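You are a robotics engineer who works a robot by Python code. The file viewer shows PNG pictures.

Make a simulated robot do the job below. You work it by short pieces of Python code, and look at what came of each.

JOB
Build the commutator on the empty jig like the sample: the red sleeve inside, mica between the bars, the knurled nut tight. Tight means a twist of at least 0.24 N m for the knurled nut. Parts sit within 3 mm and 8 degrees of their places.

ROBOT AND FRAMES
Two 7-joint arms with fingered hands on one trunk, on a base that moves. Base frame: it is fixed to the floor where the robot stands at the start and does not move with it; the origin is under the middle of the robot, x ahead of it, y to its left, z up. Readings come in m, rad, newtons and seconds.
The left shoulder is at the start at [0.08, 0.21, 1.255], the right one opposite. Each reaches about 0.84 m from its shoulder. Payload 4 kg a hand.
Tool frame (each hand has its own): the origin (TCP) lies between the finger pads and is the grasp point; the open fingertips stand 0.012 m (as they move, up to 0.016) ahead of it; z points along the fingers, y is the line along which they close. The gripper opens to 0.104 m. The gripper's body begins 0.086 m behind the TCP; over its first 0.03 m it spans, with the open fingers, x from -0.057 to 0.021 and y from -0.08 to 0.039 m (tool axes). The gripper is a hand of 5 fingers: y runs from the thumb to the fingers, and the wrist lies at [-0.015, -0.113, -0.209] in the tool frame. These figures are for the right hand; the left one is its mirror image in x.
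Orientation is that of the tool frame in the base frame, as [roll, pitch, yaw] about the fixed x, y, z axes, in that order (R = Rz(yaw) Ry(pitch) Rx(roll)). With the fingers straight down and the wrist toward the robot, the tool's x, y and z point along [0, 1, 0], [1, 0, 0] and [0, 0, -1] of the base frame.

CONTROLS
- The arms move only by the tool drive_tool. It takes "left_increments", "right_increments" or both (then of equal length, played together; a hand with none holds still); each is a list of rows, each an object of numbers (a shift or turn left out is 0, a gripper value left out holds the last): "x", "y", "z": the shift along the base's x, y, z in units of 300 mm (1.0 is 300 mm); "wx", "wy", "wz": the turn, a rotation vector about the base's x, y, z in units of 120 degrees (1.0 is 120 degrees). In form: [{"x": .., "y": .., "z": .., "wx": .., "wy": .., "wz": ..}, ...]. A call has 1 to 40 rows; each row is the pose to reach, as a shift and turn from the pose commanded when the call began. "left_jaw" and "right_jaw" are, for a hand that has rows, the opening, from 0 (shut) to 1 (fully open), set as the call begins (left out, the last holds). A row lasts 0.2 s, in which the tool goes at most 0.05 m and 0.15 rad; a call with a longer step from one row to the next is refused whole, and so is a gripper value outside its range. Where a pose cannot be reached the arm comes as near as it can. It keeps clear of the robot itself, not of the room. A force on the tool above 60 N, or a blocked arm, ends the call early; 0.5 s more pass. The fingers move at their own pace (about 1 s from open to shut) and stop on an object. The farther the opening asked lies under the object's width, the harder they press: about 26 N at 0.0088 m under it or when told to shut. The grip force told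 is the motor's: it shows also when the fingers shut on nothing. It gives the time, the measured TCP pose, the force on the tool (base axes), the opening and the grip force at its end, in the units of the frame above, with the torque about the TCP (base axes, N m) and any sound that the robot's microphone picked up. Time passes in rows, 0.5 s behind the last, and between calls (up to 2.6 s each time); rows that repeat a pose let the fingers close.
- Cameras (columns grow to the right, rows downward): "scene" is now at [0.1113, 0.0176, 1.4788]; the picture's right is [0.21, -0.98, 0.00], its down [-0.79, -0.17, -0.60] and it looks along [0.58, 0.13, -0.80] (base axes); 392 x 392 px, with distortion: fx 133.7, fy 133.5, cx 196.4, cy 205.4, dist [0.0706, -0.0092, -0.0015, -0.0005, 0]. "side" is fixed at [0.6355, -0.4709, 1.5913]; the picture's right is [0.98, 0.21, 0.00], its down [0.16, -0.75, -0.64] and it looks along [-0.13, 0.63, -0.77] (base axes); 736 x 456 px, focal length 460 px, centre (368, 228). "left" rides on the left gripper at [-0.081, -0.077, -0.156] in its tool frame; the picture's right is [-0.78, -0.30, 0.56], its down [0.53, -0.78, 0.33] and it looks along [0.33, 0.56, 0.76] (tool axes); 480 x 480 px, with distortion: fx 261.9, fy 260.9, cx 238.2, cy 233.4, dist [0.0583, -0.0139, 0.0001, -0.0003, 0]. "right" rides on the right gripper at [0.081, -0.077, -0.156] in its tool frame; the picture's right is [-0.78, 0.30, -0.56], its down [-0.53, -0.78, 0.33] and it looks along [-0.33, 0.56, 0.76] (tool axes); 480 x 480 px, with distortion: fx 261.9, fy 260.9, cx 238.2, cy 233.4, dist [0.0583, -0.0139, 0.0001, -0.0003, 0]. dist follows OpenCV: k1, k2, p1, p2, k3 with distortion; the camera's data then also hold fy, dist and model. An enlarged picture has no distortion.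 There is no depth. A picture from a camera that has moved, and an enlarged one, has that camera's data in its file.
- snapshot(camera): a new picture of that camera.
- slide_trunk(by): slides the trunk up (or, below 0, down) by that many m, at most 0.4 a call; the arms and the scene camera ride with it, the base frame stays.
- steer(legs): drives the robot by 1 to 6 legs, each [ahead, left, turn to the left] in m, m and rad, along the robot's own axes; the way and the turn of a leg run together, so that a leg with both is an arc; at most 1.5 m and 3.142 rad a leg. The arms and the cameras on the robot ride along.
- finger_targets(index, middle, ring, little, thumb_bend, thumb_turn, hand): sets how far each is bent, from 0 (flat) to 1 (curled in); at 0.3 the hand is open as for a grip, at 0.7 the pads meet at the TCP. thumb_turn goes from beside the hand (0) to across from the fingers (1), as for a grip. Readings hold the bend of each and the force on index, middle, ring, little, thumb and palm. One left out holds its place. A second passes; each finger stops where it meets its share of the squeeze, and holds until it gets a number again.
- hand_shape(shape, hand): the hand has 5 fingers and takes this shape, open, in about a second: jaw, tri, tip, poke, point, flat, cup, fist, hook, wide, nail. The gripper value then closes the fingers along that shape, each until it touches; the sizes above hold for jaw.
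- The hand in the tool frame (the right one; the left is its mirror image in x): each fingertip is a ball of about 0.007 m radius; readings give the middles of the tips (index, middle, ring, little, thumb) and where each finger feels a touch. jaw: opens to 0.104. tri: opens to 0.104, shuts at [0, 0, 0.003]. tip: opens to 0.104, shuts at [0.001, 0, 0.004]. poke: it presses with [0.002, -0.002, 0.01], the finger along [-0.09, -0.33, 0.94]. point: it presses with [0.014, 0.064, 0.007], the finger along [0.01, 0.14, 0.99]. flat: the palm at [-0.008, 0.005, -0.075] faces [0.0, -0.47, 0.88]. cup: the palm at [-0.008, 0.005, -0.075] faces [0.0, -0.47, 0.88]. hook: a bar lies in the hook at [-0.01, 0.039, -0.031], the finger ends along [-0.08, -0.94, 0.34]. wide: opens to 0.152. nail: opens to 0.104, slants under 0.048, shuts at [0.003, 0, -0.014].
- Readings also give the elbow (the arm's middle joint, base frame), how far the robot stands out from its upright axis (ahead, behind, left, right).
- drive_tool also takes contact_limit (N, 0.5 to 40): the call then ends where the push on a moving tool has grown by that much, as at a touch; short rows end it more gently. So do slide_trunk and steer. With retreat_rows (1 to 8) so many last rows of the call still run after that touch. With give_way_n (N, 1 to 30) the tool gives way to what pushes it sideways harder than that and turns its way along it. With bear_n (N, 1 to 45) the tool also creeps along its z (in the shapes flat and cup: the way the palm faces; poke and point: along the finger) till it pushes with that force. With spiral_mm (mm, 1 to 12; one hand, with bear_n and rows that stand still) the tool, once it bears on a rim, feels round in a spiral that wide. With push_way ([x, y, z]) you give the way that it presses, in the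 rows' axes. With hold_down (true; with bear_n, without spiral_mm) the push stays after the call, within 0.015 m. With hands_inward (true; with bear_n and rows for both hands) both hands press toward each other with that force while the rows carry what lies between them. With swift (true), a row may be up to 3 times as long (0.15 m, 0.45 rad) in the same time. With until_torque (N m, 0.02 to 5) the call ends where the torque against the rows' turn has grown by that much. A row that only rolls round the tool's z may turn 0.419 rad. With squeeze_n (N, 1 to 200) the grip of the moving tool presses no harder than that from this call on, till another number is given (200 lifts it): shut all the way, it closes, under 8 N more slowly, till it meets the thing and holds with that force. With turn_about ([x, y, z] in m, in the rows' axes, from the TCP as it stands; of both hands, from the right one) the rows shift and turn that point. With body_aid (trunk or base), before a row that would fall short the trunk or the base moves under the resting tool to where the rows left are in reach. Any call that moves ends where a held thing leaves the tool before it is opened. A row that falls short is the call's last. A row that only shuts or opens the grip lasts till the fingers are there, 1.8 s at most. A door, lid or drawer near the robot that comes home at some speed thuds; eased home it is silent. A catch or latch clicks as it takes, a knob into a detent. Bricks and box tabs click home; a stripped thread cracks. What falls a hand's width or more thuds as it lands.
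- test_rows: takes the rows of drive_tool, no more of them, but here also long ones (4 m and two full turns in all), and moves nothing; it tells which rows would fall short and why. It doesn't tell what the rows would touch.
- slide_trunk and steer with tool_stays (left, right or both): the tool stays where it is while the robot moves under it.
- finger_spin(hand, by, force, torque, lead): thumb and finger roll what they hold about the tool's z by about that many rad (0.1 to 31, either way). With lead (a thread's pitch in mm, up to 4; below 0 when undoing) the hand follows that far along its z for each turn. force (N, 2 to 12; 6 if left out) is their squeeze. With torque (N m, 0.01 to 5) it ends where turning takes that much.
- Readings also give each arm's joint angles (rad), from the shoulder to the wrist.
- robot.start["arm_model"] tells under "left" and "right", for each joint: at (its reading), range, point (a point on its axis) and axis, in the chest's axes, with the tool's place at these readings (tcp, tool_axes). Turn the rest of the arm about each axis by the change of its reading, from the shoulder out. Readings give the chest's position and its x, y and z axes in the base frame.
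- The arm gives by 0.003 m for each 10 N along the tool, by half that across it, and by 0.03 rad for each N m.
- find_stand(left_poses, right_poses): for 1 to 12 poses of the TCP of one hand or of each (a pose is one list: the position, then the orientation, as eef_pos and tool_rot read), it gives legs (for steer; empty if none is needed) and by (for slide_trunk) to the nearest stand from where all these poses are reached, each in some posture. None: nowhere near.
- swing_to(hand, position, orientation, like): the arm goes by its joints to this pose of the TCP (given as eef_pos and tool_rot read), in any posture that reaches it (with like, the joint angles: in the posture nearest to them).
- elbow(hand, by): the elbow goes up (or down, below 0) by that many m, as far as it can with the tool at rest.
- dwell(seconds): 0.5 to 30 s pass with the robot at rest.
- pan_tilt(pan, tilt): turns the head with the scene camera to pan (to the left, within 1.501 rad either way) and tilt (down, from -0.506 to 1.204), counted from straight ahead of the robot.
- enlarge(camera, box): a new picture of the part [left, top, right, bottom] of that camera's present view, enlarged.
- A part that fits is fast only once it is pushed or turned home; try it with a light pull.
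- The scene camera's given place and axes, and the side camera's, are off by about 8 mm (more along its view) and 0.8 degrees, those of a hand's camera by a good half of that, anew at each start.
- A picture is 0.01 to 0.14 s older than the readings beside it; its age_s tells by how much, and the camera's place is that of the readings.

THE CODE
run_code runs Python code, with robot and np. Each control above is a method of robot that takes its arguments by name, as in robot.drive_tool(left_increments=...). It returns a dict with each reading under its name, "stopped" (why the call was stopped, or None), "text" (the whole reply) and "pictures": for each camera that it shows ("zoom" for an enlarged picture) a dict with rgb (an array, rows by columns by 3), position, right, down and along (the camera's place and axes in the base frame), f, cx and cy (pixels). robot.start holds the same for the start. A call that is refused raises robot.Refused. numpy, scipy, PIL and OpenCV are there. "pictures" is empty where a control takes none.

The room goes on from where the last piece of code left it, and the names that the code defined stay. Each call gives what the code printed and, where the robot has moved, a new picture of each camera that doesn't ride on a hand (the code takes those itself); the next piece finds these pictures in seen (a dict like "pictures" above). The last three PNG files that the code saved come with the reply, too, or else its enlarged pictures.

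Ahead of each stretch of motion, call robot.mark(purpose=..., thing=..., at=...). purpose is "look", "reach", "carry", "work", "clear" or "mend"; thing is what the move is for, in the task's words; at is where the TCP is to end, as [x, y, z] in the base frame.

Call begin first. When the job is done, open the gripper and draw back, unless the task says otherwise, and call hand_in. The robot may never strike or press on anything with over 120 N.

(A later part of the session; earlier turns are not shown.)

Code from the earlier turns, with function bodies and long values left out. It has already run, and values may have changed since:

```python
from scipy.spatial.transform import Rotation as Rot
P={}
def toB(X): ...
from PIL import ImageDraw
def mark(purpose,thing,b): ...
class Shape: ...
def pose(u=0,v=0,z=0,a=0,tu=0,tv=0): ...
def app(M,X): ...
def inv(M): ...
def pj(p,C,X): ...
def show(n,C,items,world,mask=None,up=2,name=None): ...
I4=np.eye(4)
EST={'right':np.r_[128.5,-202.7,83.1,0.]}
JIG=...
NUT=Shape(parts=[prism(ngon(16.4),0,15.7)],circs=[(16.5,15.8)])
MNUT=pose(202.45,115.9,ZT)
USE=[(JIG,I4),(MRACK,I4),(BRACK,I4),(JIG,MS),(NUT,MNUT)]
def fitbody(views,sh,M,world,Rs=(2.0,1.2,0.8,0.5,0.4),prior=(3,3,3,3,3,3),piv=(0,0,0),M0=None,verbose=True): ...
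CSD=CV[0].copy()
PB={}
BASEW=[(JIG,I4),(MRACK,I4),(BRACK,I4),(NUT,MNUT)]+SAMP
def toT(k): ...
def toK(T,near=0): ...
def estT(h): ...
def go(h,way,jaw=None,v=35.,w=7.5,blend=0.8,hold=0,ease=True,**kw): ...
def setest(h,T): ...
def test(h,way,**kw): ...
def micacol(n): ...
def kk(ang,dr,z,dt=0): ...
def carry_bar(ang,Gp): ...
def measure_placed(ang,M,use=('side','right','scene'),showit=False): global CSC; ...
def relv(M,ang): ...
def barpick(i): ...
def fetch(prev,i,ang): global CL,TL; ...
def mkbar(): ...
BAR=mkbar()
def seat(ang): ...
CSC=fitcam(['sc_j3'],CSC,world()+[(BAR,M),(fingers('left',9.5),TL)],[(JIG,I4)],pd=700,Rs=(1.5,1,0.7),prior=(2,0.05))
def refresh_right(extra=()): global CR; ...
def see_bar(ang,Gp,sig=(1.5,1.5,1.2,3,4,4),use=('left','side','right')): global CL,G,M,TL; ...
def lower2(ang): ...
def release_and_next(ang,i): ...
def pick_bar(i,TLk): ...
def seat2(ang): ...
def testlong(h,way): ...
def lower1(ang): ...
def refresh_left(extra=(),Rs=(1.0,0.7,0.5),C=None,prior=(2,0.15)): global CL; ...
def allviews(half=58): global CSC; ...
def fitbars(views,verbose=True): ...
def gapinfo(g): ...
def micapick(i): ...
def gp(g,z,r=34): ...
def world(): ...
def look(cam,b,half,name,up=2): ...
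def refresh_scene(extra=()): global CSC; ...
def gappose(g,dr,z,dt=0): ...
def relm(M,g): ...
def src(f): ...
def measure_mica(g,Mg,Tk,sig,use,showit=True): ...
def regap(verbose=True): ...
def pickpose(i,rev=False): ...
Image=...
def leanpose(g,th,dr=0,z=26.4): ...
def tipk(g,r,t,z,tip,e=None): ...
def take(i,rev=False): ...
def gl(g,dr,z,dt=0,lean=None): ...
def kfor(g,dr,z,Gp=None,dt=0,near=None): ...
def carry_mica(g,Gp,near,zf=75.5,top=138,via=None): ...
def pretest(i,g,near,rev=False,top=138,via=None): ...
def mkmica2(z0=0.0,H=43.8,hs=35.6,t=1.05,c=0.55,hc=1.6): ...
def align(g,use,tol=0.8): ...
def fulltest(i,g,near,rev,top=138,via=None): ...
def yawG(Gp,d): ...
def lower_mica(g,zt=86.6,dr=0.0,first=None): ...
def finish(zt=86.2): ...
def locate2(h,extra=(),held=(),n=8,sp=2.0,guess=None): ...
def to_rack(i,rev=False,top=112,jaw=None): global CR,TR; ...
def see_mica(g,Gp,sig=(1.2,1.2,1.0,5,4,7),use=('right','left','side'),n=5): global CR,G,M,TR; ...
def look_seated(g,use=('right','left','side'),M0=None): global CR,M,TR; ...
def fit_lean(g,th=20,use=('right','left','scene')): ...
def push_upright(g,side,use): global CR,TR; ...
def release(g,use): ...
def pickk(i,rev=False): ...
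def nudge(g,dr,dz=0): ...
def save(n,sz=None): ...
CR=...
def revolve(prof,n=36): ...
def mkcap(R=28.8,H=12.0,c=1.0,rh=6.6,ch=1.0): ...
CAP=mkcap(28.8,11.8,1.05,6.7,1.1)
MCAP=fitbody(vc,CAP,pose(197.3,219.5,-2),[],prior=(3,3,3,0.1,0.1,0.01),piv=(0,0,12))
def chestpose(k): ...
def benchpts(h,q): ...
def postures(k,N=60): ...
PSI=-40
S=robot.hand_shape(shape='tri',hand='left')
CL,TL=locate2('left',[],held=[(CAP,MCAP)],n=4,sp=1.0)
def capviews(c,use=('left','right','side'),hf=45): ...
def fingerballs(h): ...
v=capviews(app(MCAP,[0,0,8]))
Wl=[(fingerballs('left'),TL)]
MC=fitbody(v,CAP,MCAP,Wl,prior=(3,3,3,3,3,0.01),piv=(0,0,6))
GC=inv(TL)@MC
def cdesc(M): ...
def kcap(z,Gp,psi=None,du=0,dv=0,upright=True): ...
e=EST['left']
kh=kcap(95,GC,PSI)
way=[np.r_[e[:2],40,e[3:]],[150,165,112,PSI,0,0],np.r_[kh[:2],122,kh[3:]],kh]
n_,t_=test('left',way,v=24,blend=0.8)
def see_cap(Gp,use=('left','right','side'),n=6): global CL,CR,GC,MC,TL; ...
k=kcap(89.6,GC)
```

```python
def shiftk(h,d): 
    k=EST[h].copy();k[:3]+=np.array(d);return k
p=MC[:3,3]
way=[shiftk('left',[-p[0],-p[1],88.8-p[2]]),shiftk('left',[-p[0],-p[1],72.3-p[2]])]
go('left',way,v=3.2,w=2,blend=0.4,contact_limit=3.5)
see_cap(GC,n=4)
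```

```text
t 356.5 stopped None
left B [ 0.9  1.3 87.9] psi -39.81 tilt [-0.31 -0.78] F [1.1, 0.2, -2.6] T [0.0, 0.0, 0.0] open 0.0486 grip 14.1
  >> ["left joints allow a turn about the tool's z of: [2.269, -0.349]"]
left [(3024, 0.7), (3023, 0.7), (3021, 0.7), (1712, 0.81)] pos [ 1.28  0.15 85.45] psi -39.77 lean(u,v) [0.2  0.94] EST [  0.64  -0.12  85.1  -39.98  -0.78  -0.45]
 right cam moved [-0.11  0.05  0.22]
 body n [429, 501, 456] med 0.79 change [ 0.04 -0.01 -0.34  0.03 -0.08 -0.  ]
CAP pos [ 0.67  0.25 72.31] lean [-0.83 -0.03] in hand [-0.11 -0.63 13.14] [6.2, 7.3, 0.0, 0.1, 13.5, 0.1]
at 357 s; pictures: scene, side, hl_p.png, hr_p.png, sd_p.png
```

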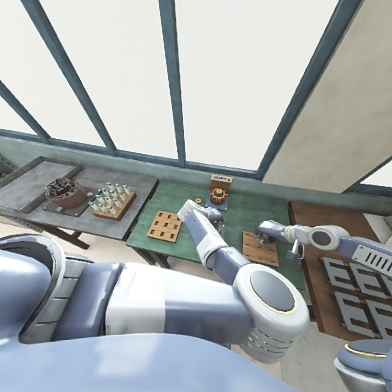

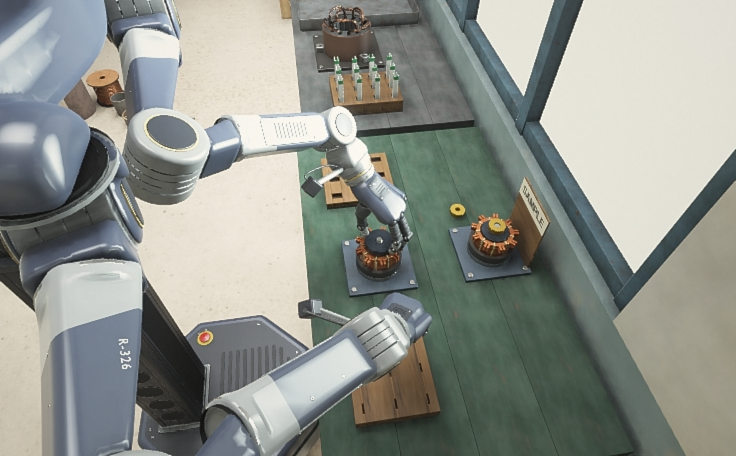

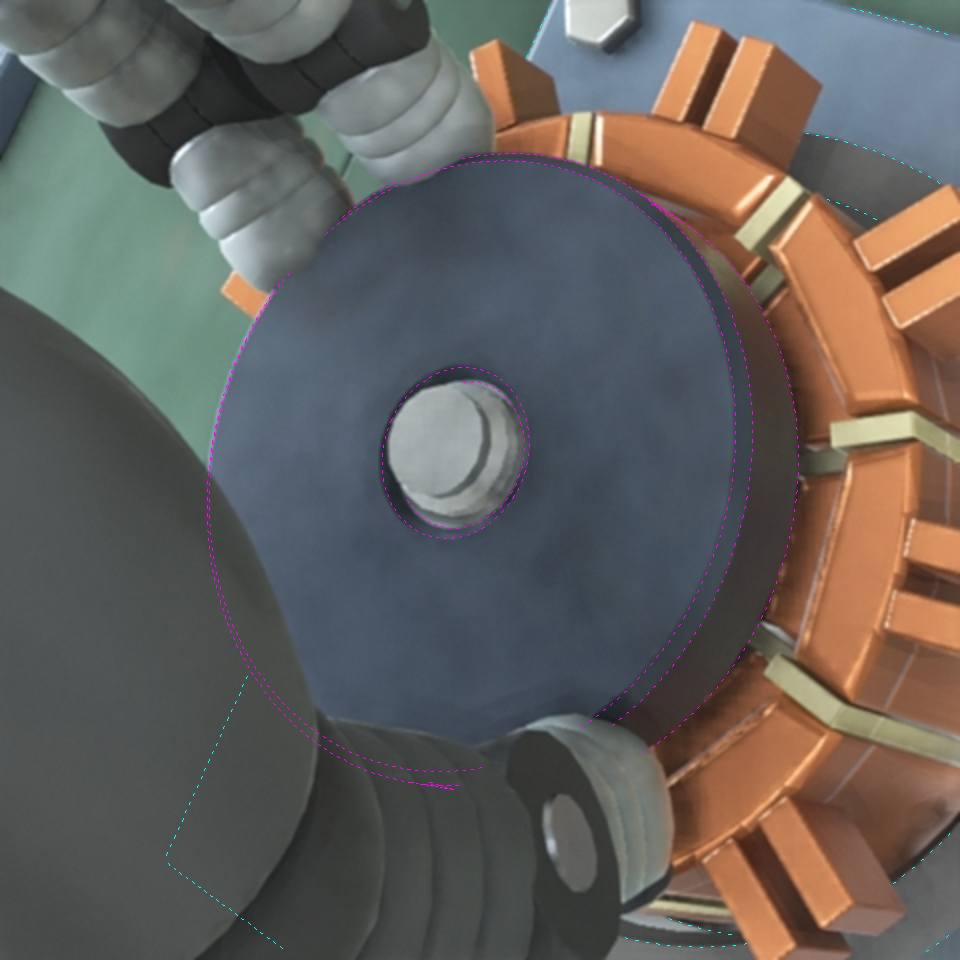

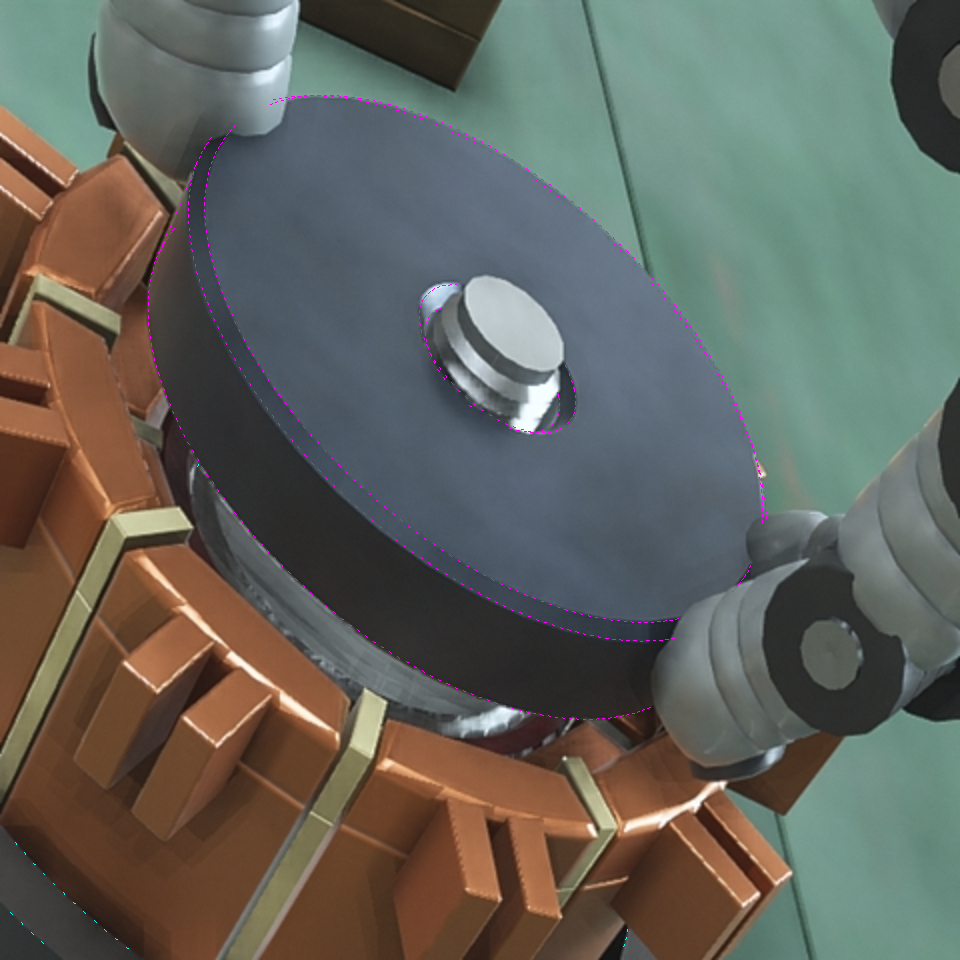

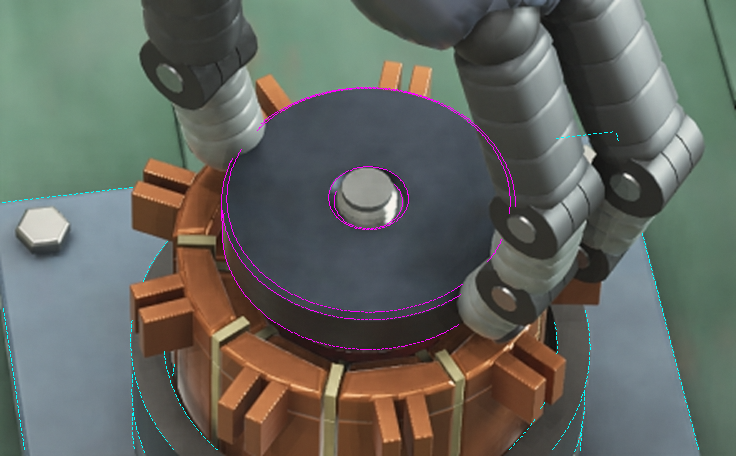

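```python
p=MC[:3,3]
way=[shiftk('left',[-p[0],-p[1],71.3-p[2]]),shiftk('left',[-p[0],-p[1],69.5-p[2]])]
go('left',way,v=1.6,w=2,blend=0.3,contact_limit=2.5)
see_cap(GC,n=4)
print(app(TL,np.array(S['left_fingertips'])[[0,1,4]]*1000).round(1))
```

```text
t 357.6 stopped None
left B [-1.2  1.7 83.5] psi -39.81 tilt [-0.31 -0.78] F [0.3, -0.2, -2.6] T [0.02, 0.03, -0.02] open 0.0486 grip 13.7
  >> ["left joints allow a turn about the tool's z of: [2.269, -0.349]"]
left [(2982, 0.7), (2982, 0.7), (2980, 0.7), (1932, 1.05)] pos [ 0.53  0.12 81.85] psi -39.75 lean(u,v) [0.22 0.96] EST [  0.6   -0.1   82.64 -39.78  -0.85  -0.45]
 right cam moved [ 0.11  0.04 -0.08]
 body n [406, 491, 437] med 0.8 change [-0.07  0.    0.15 -0.03  0.02  0.  ]
CAP pos [-0.15  0.21 68.86] lean [-0.79  0.02] in hand [-0.17 -0.69 12.99] [6.2, 7.4, 0.0, 0.1, 14.0, 0.0]
[[ 19.3 -27.8  78.4]
 [ 30.2 -13.1  77.7]
 [-25.2  22.2  78.3]]
at 358 s; pictures: scene, side, hl_p.png, hr_p.png, sd_p.png
```

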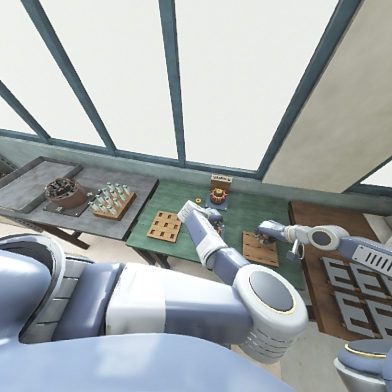

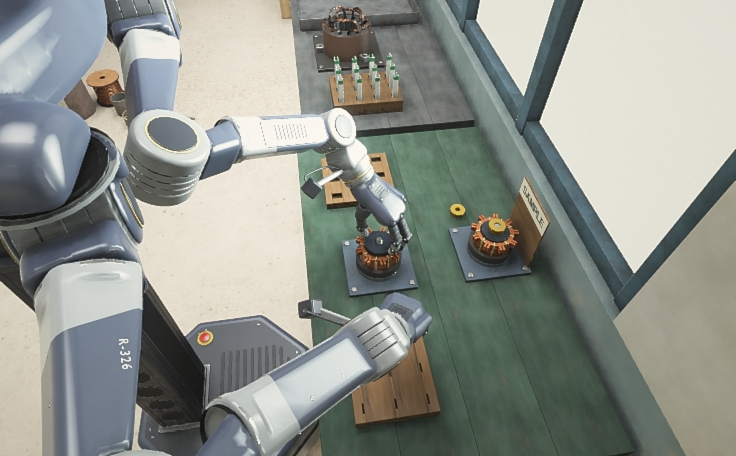

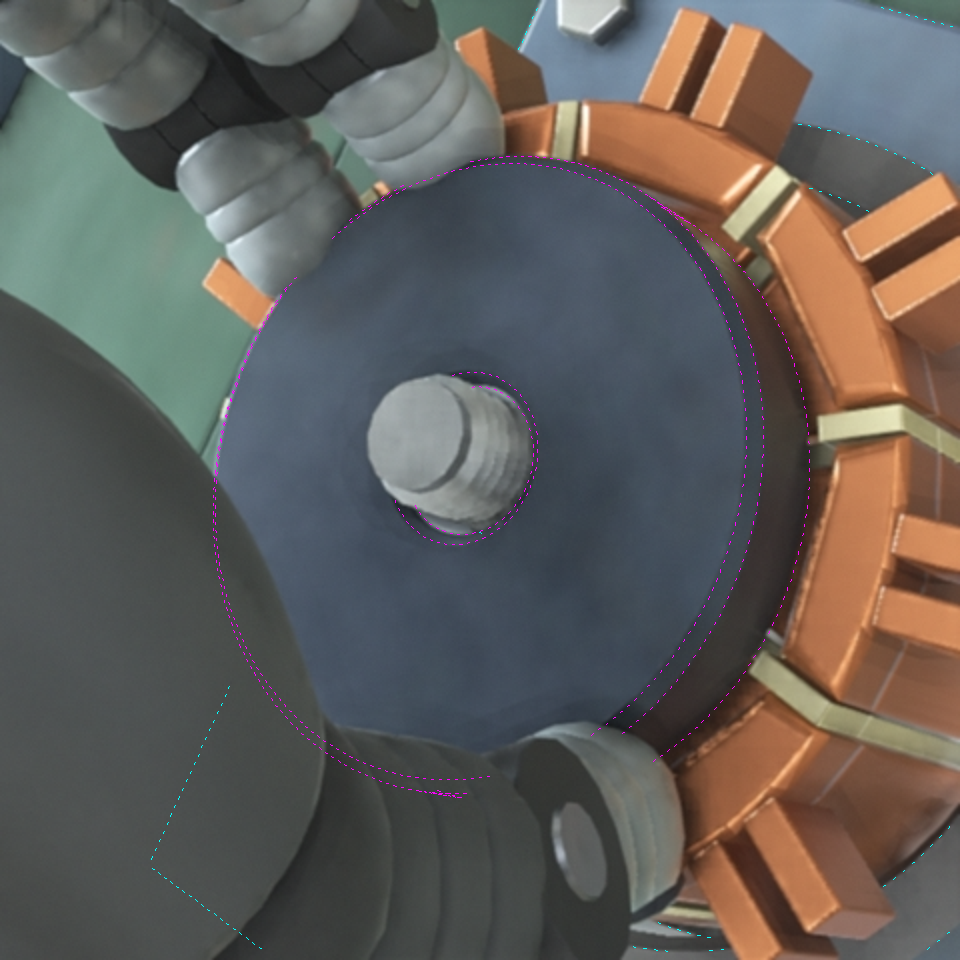

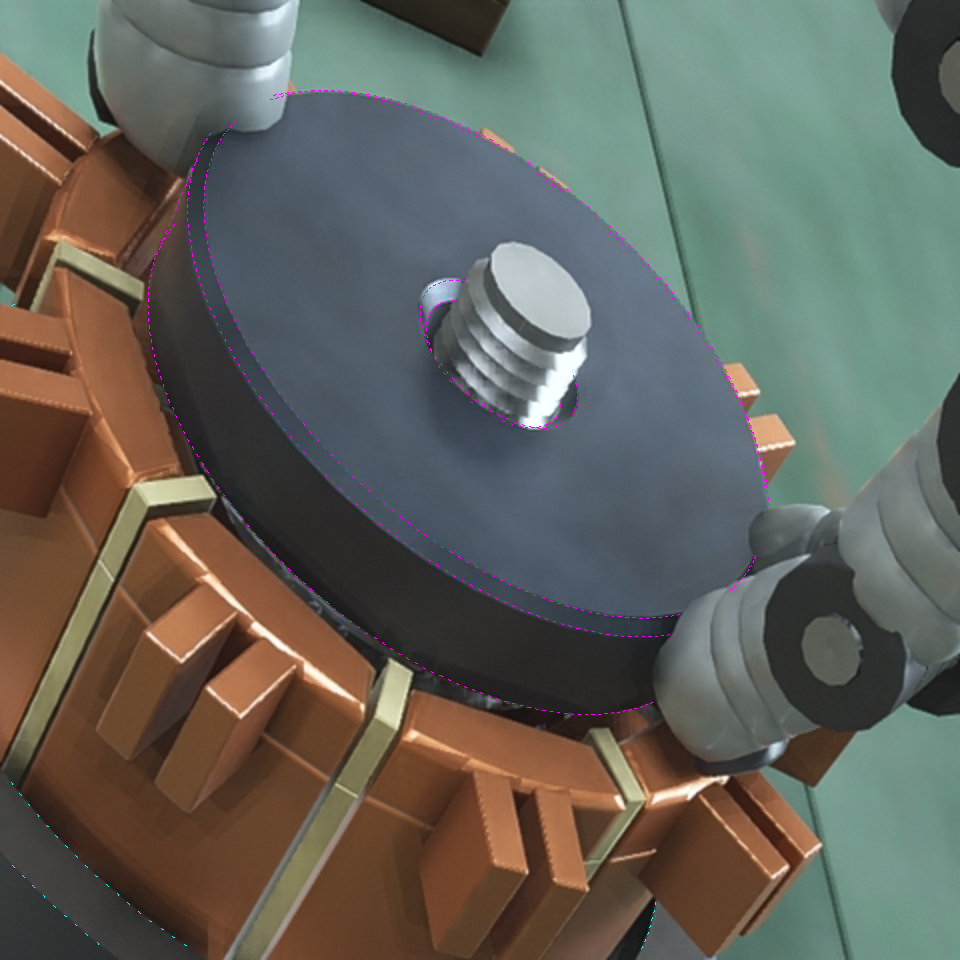

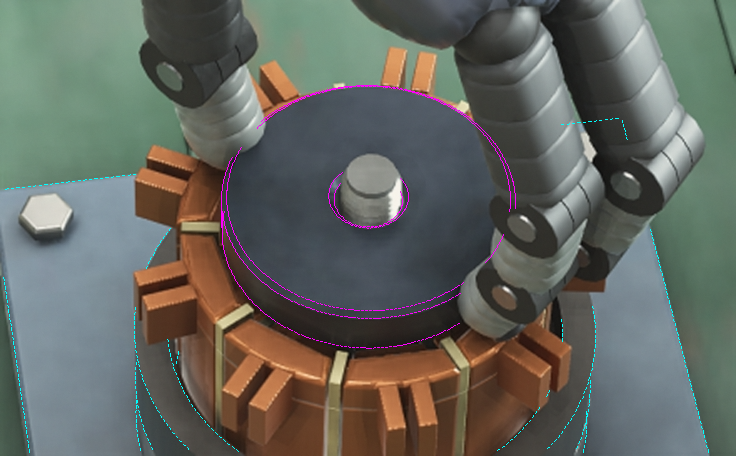

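```python
mark('clear','cap',EST['left'][:3]+[0,0,1])
go('left',[shiftk('left',[0,0,0.8])],jaw=0.61,v=5,ease=False,hold=2)
print(S['left_finger forces'],np.round(np.array(S['left_fingertips'])[[0,1,4]]*1000,1).tolist())
M0=pose(0,0,62)
CL,TL=locate2('left',[(BAR,m) for m in PB.values()],held=[(CAP,M0)],n=4,sp=1.2);setest('left',TL)
Wl=[(fingerballs('left'),TL)];v=capviews([0,0,68],hf=52);Ww=world()+Wl
MC=fitbody(v,CAP,M0,Ww,prior=(3,3,3,3,3,0.01),piv=(0,0,6));print(cdesc(MC))
for n_,C,m in v: show(n_,C,[(CAP,MC)],Ww+[(CAP,MC)],None)
```

```text
t 359.3 stopped None
left B [ 0.5  1.8 85.6] psi -39.81 tilt [-0.31 -0.78] F [-0.4, 0.6, -0.2] T [-0.01, 0.0, -0.01] open 0.0656 grip 0.0
  >> ["left joints allow a turn about the tool's z of: [2.269, -0.349]"]
[0.0, 0.1, 0.0, 0.1, 0.0, 0.0] [[-9.0, 38.8, 4.2], [9.6, 39.0, 4.5], [-0.2, -39.5, 2.2]]
left [(3004, 0.72), (3004, 0.72), (3002, 0.72), (1572, 1.17)] pos [ 0.53  0.19 82.95] psi -39.77 lean(u,v) [0.18 0.96] EST [  0.53   0.12  82.65 -39.76  -0.88  -0.45]
 body n [475, 57, 450] med 0.88 change [-0.15  0.31  0.05 -0.03  0.22  0.  ]
pos [-0.17  0.3  62.05] lean [0.22 0.03]
at 359 s; pictures: scene, side, hl_p.png, hr_p.png, sd_p.png
```

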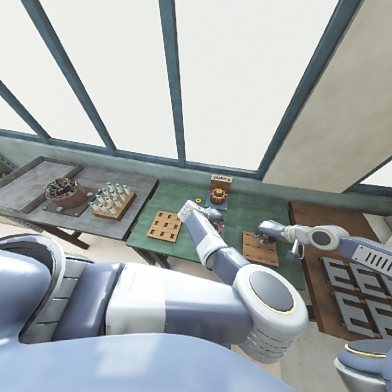

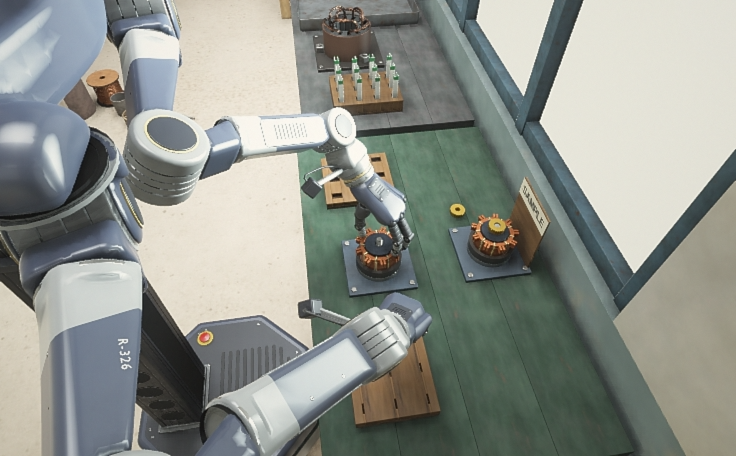

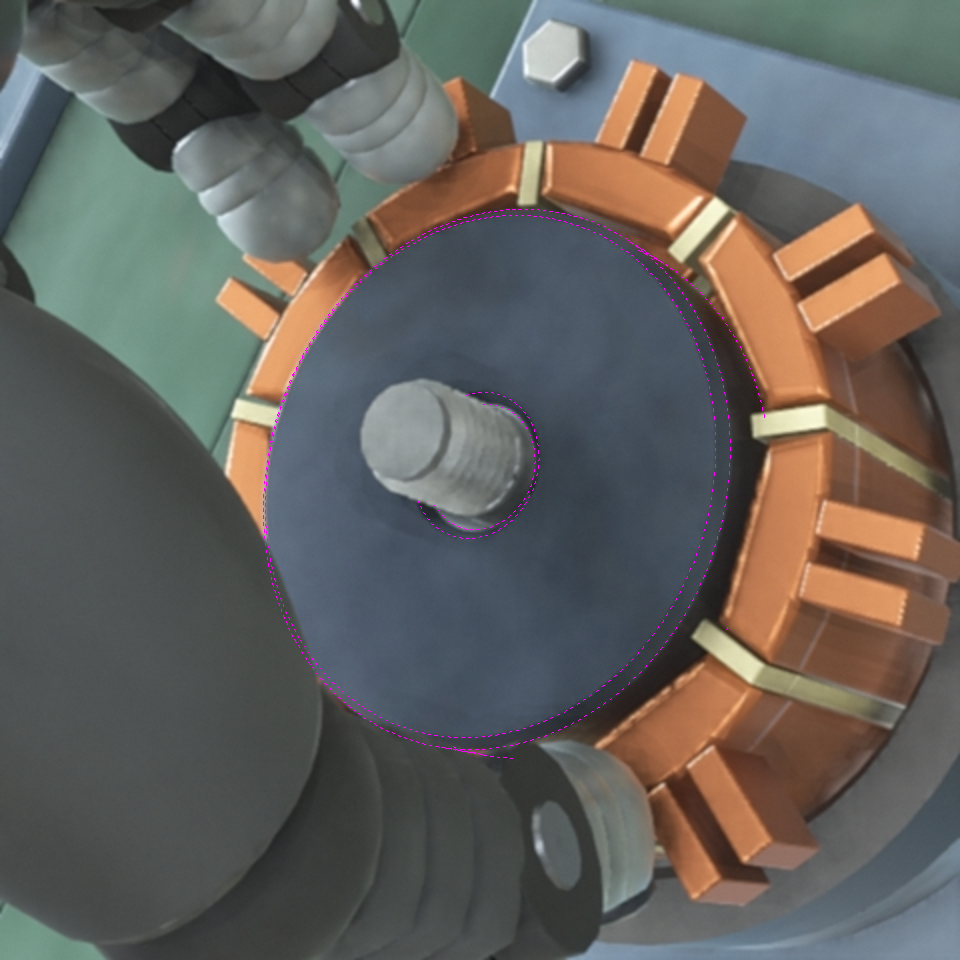

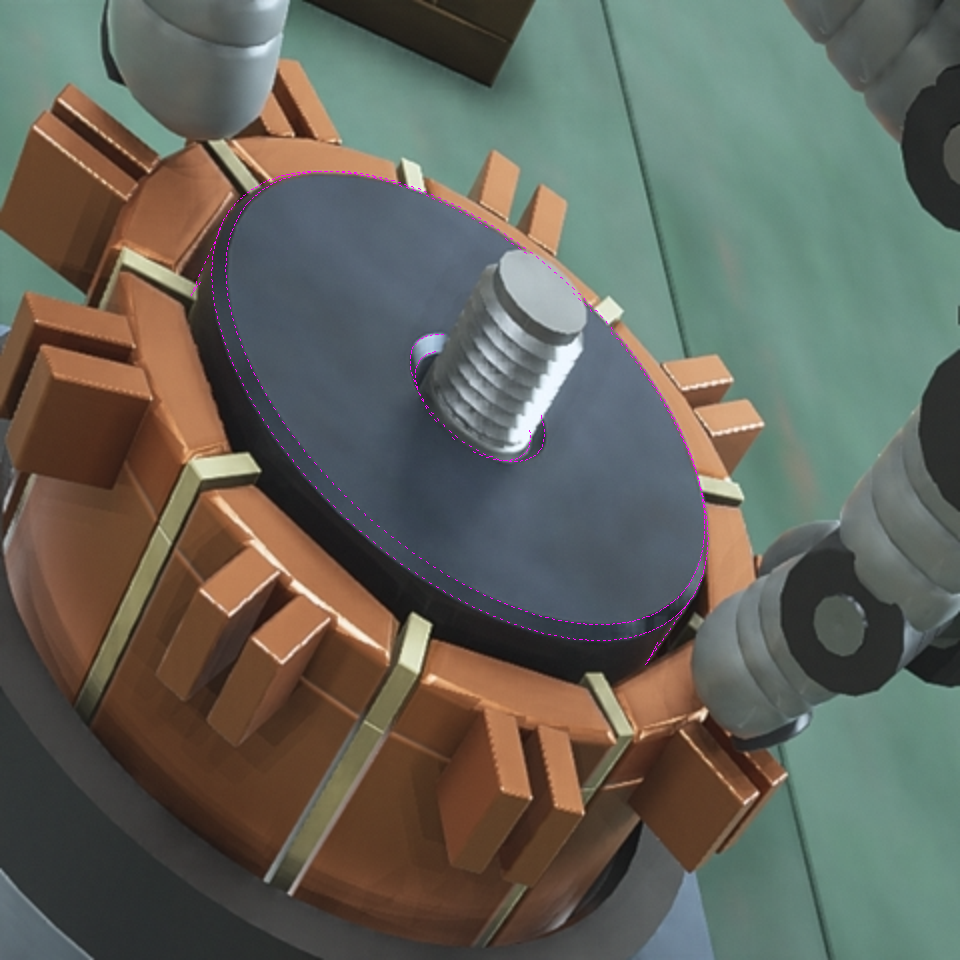

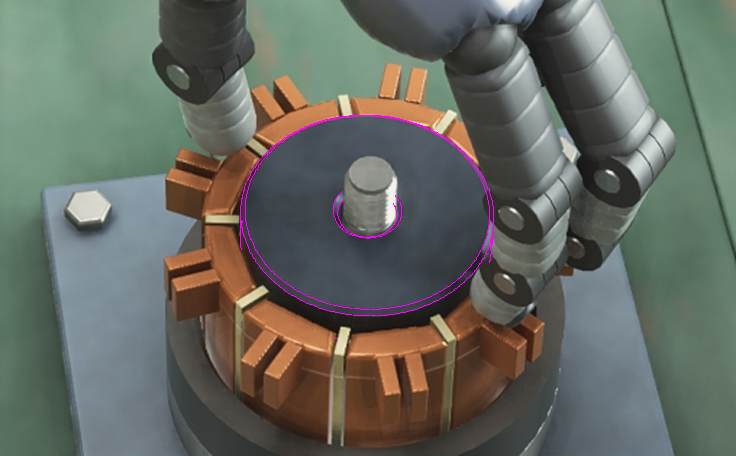

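```python
MCAPS=MC.copy();BASEW.append((CAP,MCAPS))
look('right',[0,0,81],13,'hr_t');
p=P['hr_t'];im=Image.open('hr_t.png');d=ImageDraw.Draw(im)
eye=CR[:3,3];a=np.arctan2(eye[1],eye[0])
for z in np.arange(74,89,1.0):
    uv=pj(p,CR,np.array([[6*np.cos(a),6*np.sin(a),z]]))[0][0]*2;d.ellipse([uv[0]-2,uv[1]-2,uv[0]+2,uv[1]+2],fill=(255,0,255) if z%2==0 else (0,200,255))
for z in (78,82):
    aa=a+np.linspace(-1.4,1.4,30);uv=pj(p,CR,np.stack([6*np.cos(aa),6*np.sin(aa),np.full(30,z)],1))[0]*2
    for q in uv: d.point(tuple(q),fill=(255,0,0))
im.save('hr_t.png')
look('right',[202.4,115.9,7],27,'hr_n');look('side',[202.4,115.9,7],27,'sd_n')
```

```text
at 359 s; pictures: hr_t.png, hr_n.png, sd_n.png
```

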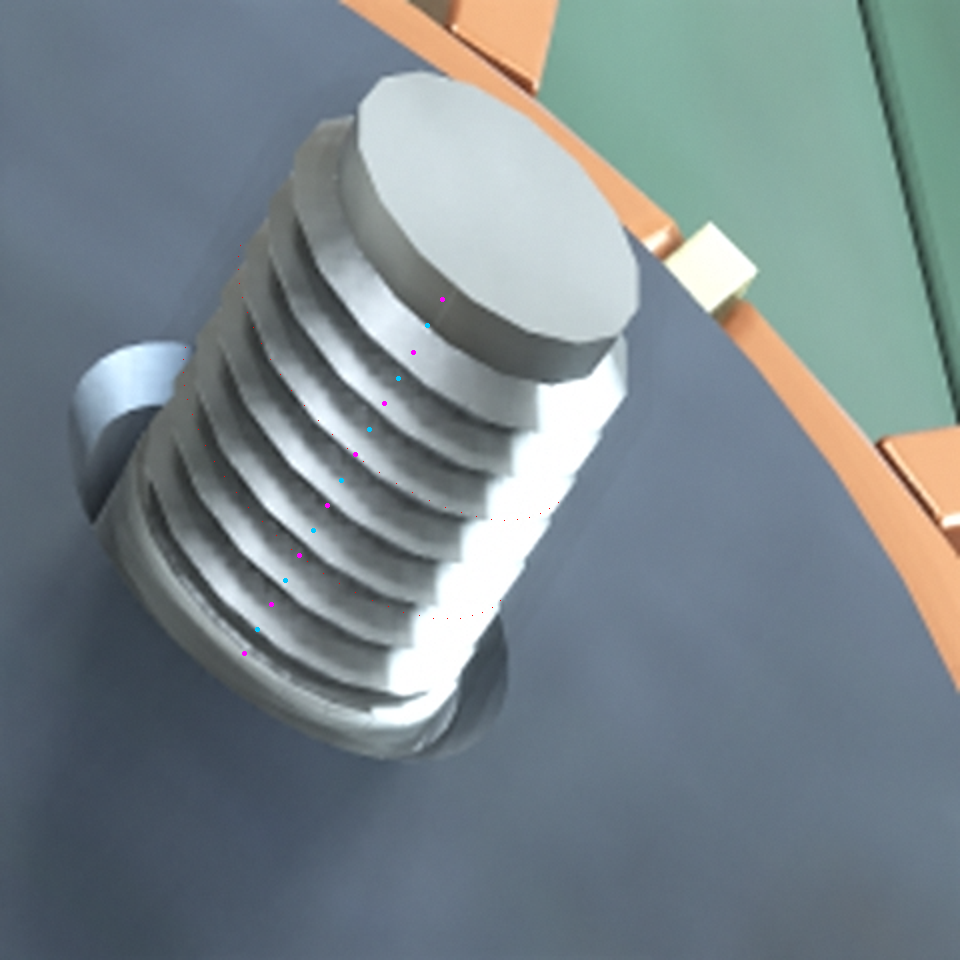

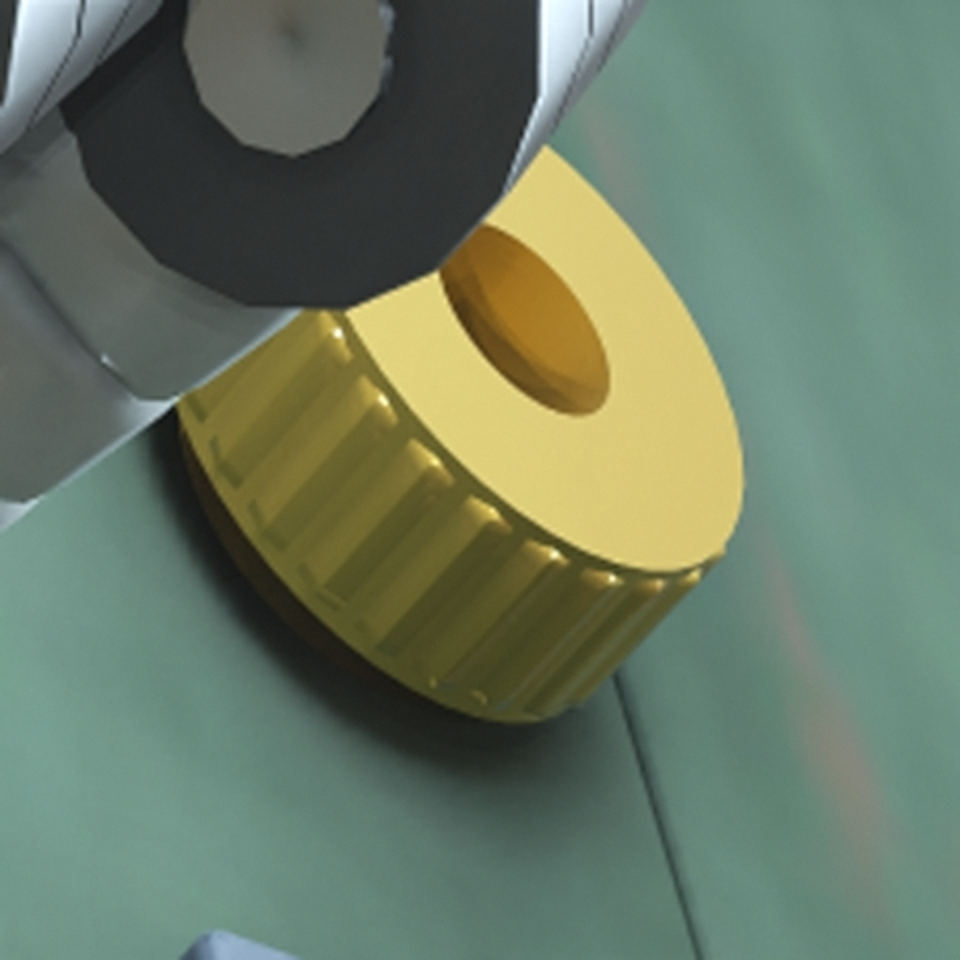

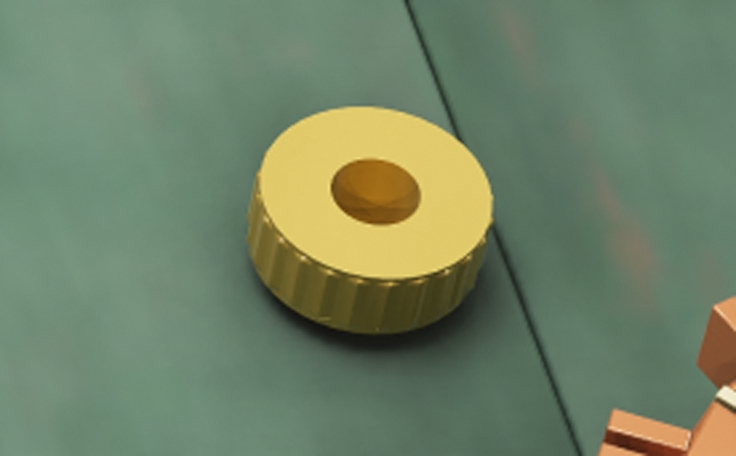

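```python
e=EST['left']
way=[np.r_[e[:2],118,e[3:]],[120,95,112,PSI,0,0],[202.4,115.9,46,PSI,0,0]]
n_,t_=test('left',way,v=28,blend=0.8);print(n_,t_)
def mknut(R=16.3,H=15.8,rh=6.2,zb=2.0,Rk=16.7):
    e=0.15
    return Shape(parts=revolve([(rh+e,zb+e),(R-e,zb+e),(R-e,H-e),(rh+e,H-e)],24),circs=[(R,H),(rh,H),(R,zb)],cyls=[(Rk,zb+1.5,H-1.5)],step=0.5)
if 'every row' in t_:
    mark('reach','knurled nut',[202.4,115.9,12.5])
    go('left',way,v=28,blend=0.8,hold=1)
    S=robot.hand_shape(shape='tip',hand='left')
    CL,TL=locate2('left',[],n=8);setest('left',TL)
    NUT2=mknut();v=capviews([202.4,115.9,8],hf=27,use=('left','side'))
    MN=fitbody(v,NUT2,MNUT,[],prior=(3,3,3,0.1,0.1,0.01),piv=(0,0,15));print(cdesc(MN))
    for n_,C,m in v: show(n_,C,[(NUT2,MN)],[(NUT2,MN)],None)
    print(np.round(np.array(S['left_fingertips'])[[0,1,4]]*1000,1).tolist(),toB(np.array(S['left_elbow'])).round(0))
```

```text
13 every row is in reach
t 362.3 stopped None
left B [201.2 116.8  47.8] psi -40.5 tilt [-0.21  0.33] F [0.0, -0.3, 0.0] T [0.02, 0.01, 0.02] open 0.0656 grip 0.0
  >> ["left joints allow a turn about the tool's z of: [0.698, -0.873]"]
left [(1362, 0.32), (1362, 0.32), (1362, 0.32), (1362, 0.32)] pos [201.52 114.84  44.88] psi -40.36 lean(u,v) [ 0.03 -0.16] EST [202.4 115.9  46.  -40.    0.    0. ]
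 body n [419, 379] med 1.07 change [-0.09 -0.08  0.12  0.07 -0.08  0.  ]
pos [202.38 115.84  -1.58] lean [-0.08 -0.07]
[[-1.0, 58.8, 2.1], [9.0, -4.4, -43.3], [0.5, -58.7, 2.3]] [-112.   49.  369.]
at 363 s; pictures: scene, side, hl_p.png, sd_p.png
```

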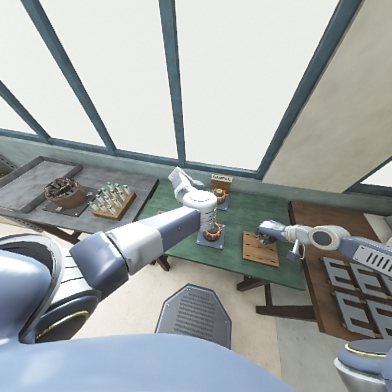

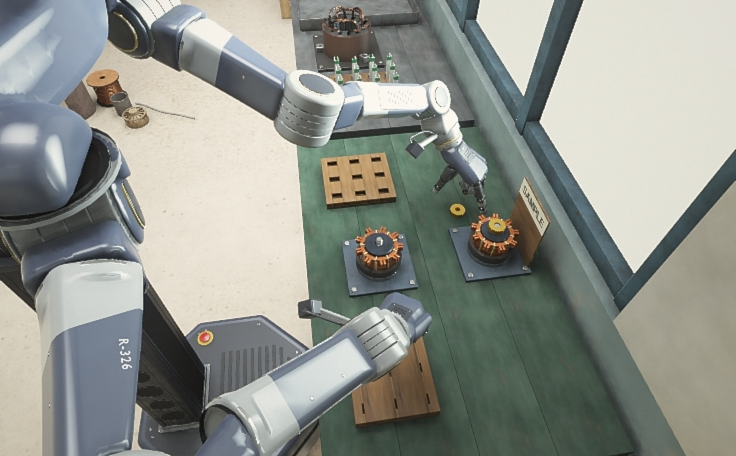

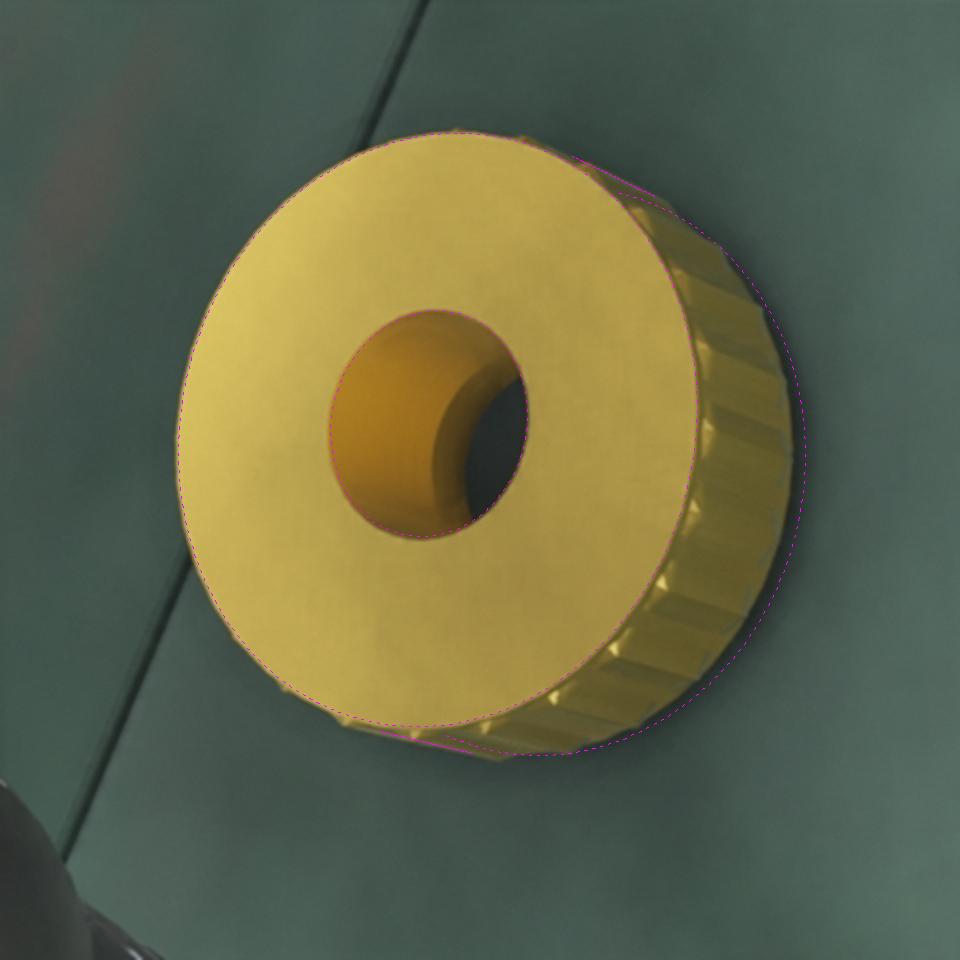

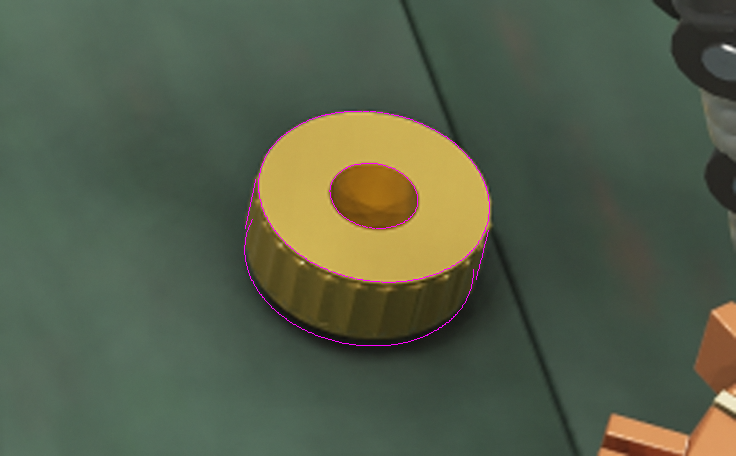

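```python
NUT2=mknut(16.4,15.8,6.3,3.8,16.8);MN=fitbody(v,NUT2,MN,[],prior=(3,3,3,0.1,0.1,0.01),piv=(0,0,15));print(cdesc(MN))
kn=np.array([MN[0,3],MN[1,3],12.7,PSI,0,0]);kn[:3]+=toT(kn)[:3,:3]@np.array([0.5,0,0])
go('left',[kn],jaw=0.44,v=8,w=3,contact_limit=4)
CL,TL=locate2('left',[],n=4,sp=1.0);setest('left',TL)
tips=np.array(S['left_fingertips'])*1000;print(tips[[0,4]].round(1).tolist(),(app(TL,tips[[0,4]])-[MN[0,3],MN[1,3],0]).round(1).tolist(),S['left_finger forces'])
print('nut in tool',(inv(TL)@MN)[:3,3].round(2))
v=capviews([202.4,115.9,8],hf=40,use=('left','side'))
for n_,C,m in v: show(n_,C,[(NUT2,MN)],[(NUT2,MN)],None)
```

```text
body n [418, 421] med 0.47 change [ 0.1   0.05 -0.12  0.01 -0.01  0.  ]
pos [202.48 115.89  -1.7 ] lean [-0.09 -0.07]
t 365.1 stopped None
left B [202.4 118.3  16.7] psi -39.87 tilt [-0.3  -0.04] F [-0.7, 0.3, 0.6] T [-0.01, -0.04, 0.01] open 0.046 grip 0.0
  >> ["left joints allow a turn about the tool's z of: [0.698, -0.873]"]
left [(1046, 0.3), (1046, 0.31), (916, 0.68), (703, 0.67)] pos [202.86 116.72  13.41] psi -39.88 lean(u,v) [0.09 0.27] EST [202.81 116.27  12.7  -40.     0.     0.  ]
[[-0.2, 29.8, 4.0], [-1.0, -31.2, 2.6]] [[23.1, -18.4, 9.5], [-24.2, 20.1, 10.8]] [0.0, 0.0, 0.0, 0.1, 0.0, 0.1]
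nut in tool [-0.81  0.22 15.11]
at 365 s; pictures: scene, side, hl_p.png, sd_p.png
```

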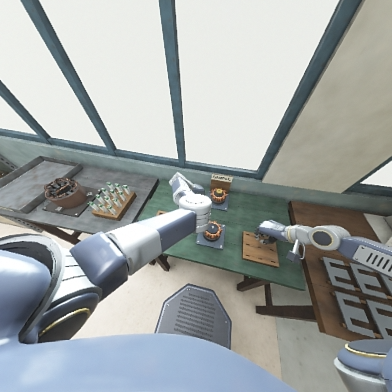

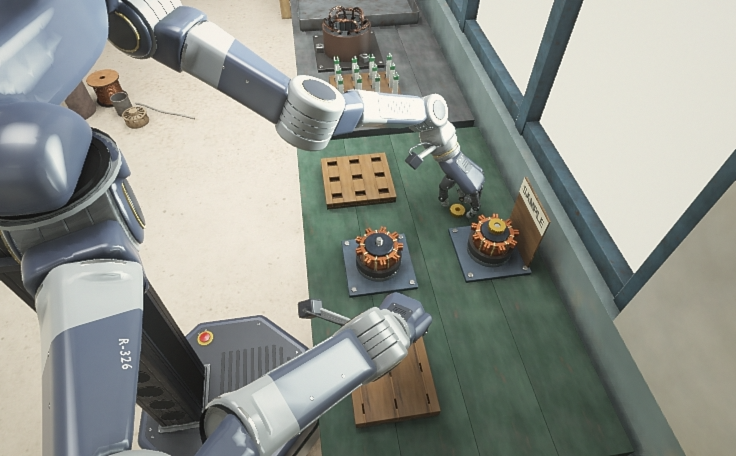

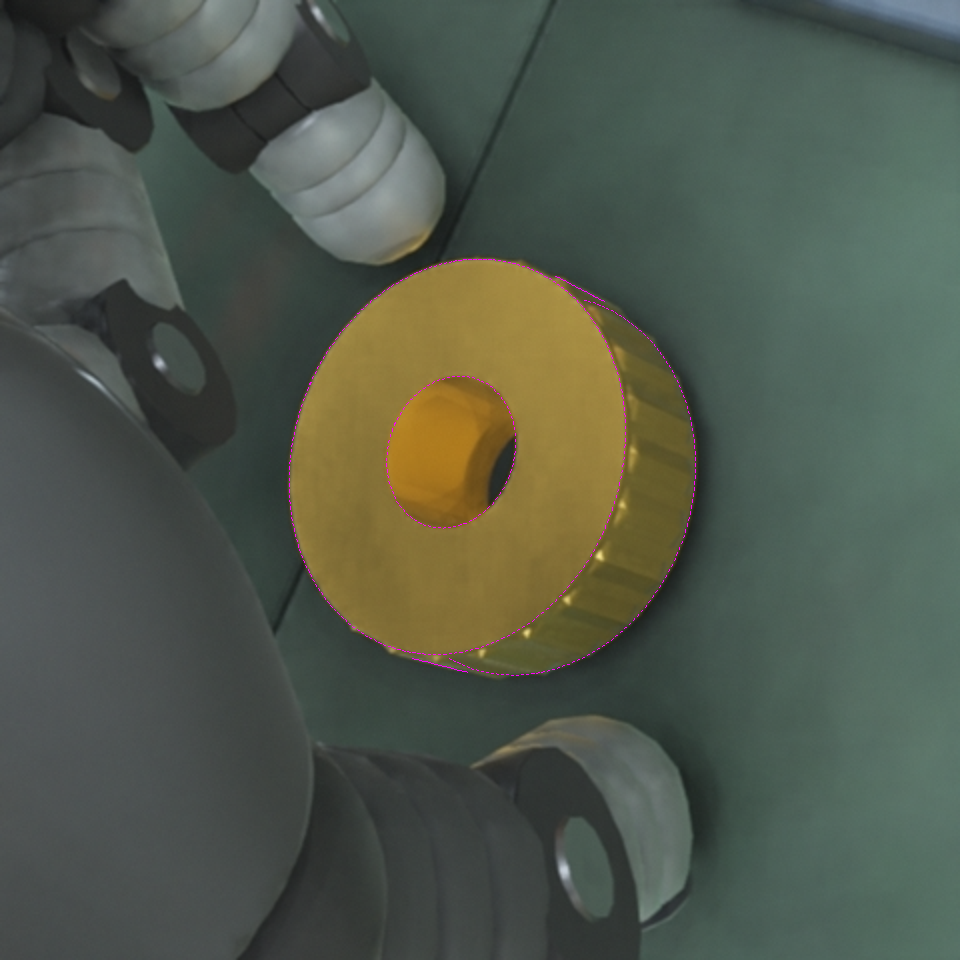

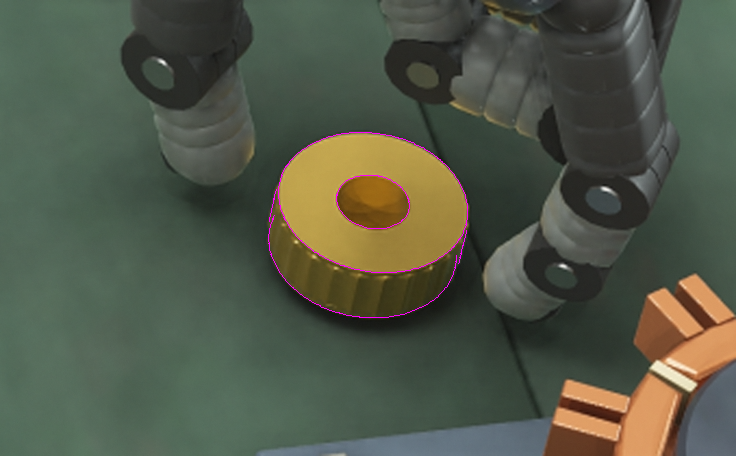

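```python
go('left',[shiftk('left',[0,0,-1.2])],jaw=0.15,v=5,ease=False,hold=3,squeeze_n=9)
print(S['left_finger forces'],np.round(np.array(S['left_fingertips'])[[0,4]]*1000,1).tolist())
BASEW[:]=[b for b in BASEW if b[0] is not NUT];USE[:]=[b for b in USE if b[0] is not NUT]
def see_nut(Gp,use=('left','right','side'),n=4,prior=(3,3,3,4,4,0.01),hf=32,M0=None,refresh=True):
    global CL,TL,MN,GN,CR
    held=estT('left')@Gp if M0 is None else M0
    CL,TL=locate2('left',[(BAR,m) for m in PB.values()],held=[(NUT2,held)],n=n,sp=1.3);setest('left',TL)
    Wl=[(fingerballs('left'),TL)];M0=TL@Gp if M0 is None else M0
    if 'right' in use and refresh: refresh_right(Wl+[(NUT2,M0)])
    v=capviews(app(M0,[0,0,6]),use,hf);Ww=world()+Wl
    MN=fitbody(v,NUT2,M0,Ww,prior=prior,piv=(0,0,10));GN=inv(TL)@MN
    print('NUT',cdesc(MN),'in hand',GN[:3,3].round(2),S['left_finger forces'])
    for n_,C,m in v: show(n_,C,[(NUT2,MN)],Ww+[(NUT2,MN)],None)
see_nut(None,use=('left','side'),M0=MN)
```

```text
t 366.3 stopped None
left B [202.7 118.   15.6] psi -39.76 tilt [-0.3  -0.04] F [-0.2, 0.1, 0.4] T [0.0, 0.02, 0.01] open 0.0305 grip 9.6
  >> ["left joints allow a turn about the tool's z of: [0.698, -0.873]"]
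[7.4, 0.0, 0.1, 0.0, 7.4, 0.0] [[0.2, 21.4, 3.2], [-0.3, -21.5, 2.2]]
left [(995, 0.32), (995, 0.32), (995, 0.32), (995, 0.32)] pos [202.84 117.11  12.09] psi -39.85 lean(u,v) [0.08 0.25] EST [202.86 116.72  12.21 -39.88  -0.27  -0.1 ]
 body n [347, 368] med 0.36 change [-0.47  0.52  0.29  0.82 -0.23 -0.  ]
NUT pos [202.06 116.55  -1.41] lean [-0.33 -0.89] in hand [-0.88 -0.26 13.51] [7.4, 0.0, 0.1, 0.0, 7.4, 0.0]
at 366 s; pictures: scene, side, hl_p.png, sd_p.png
```

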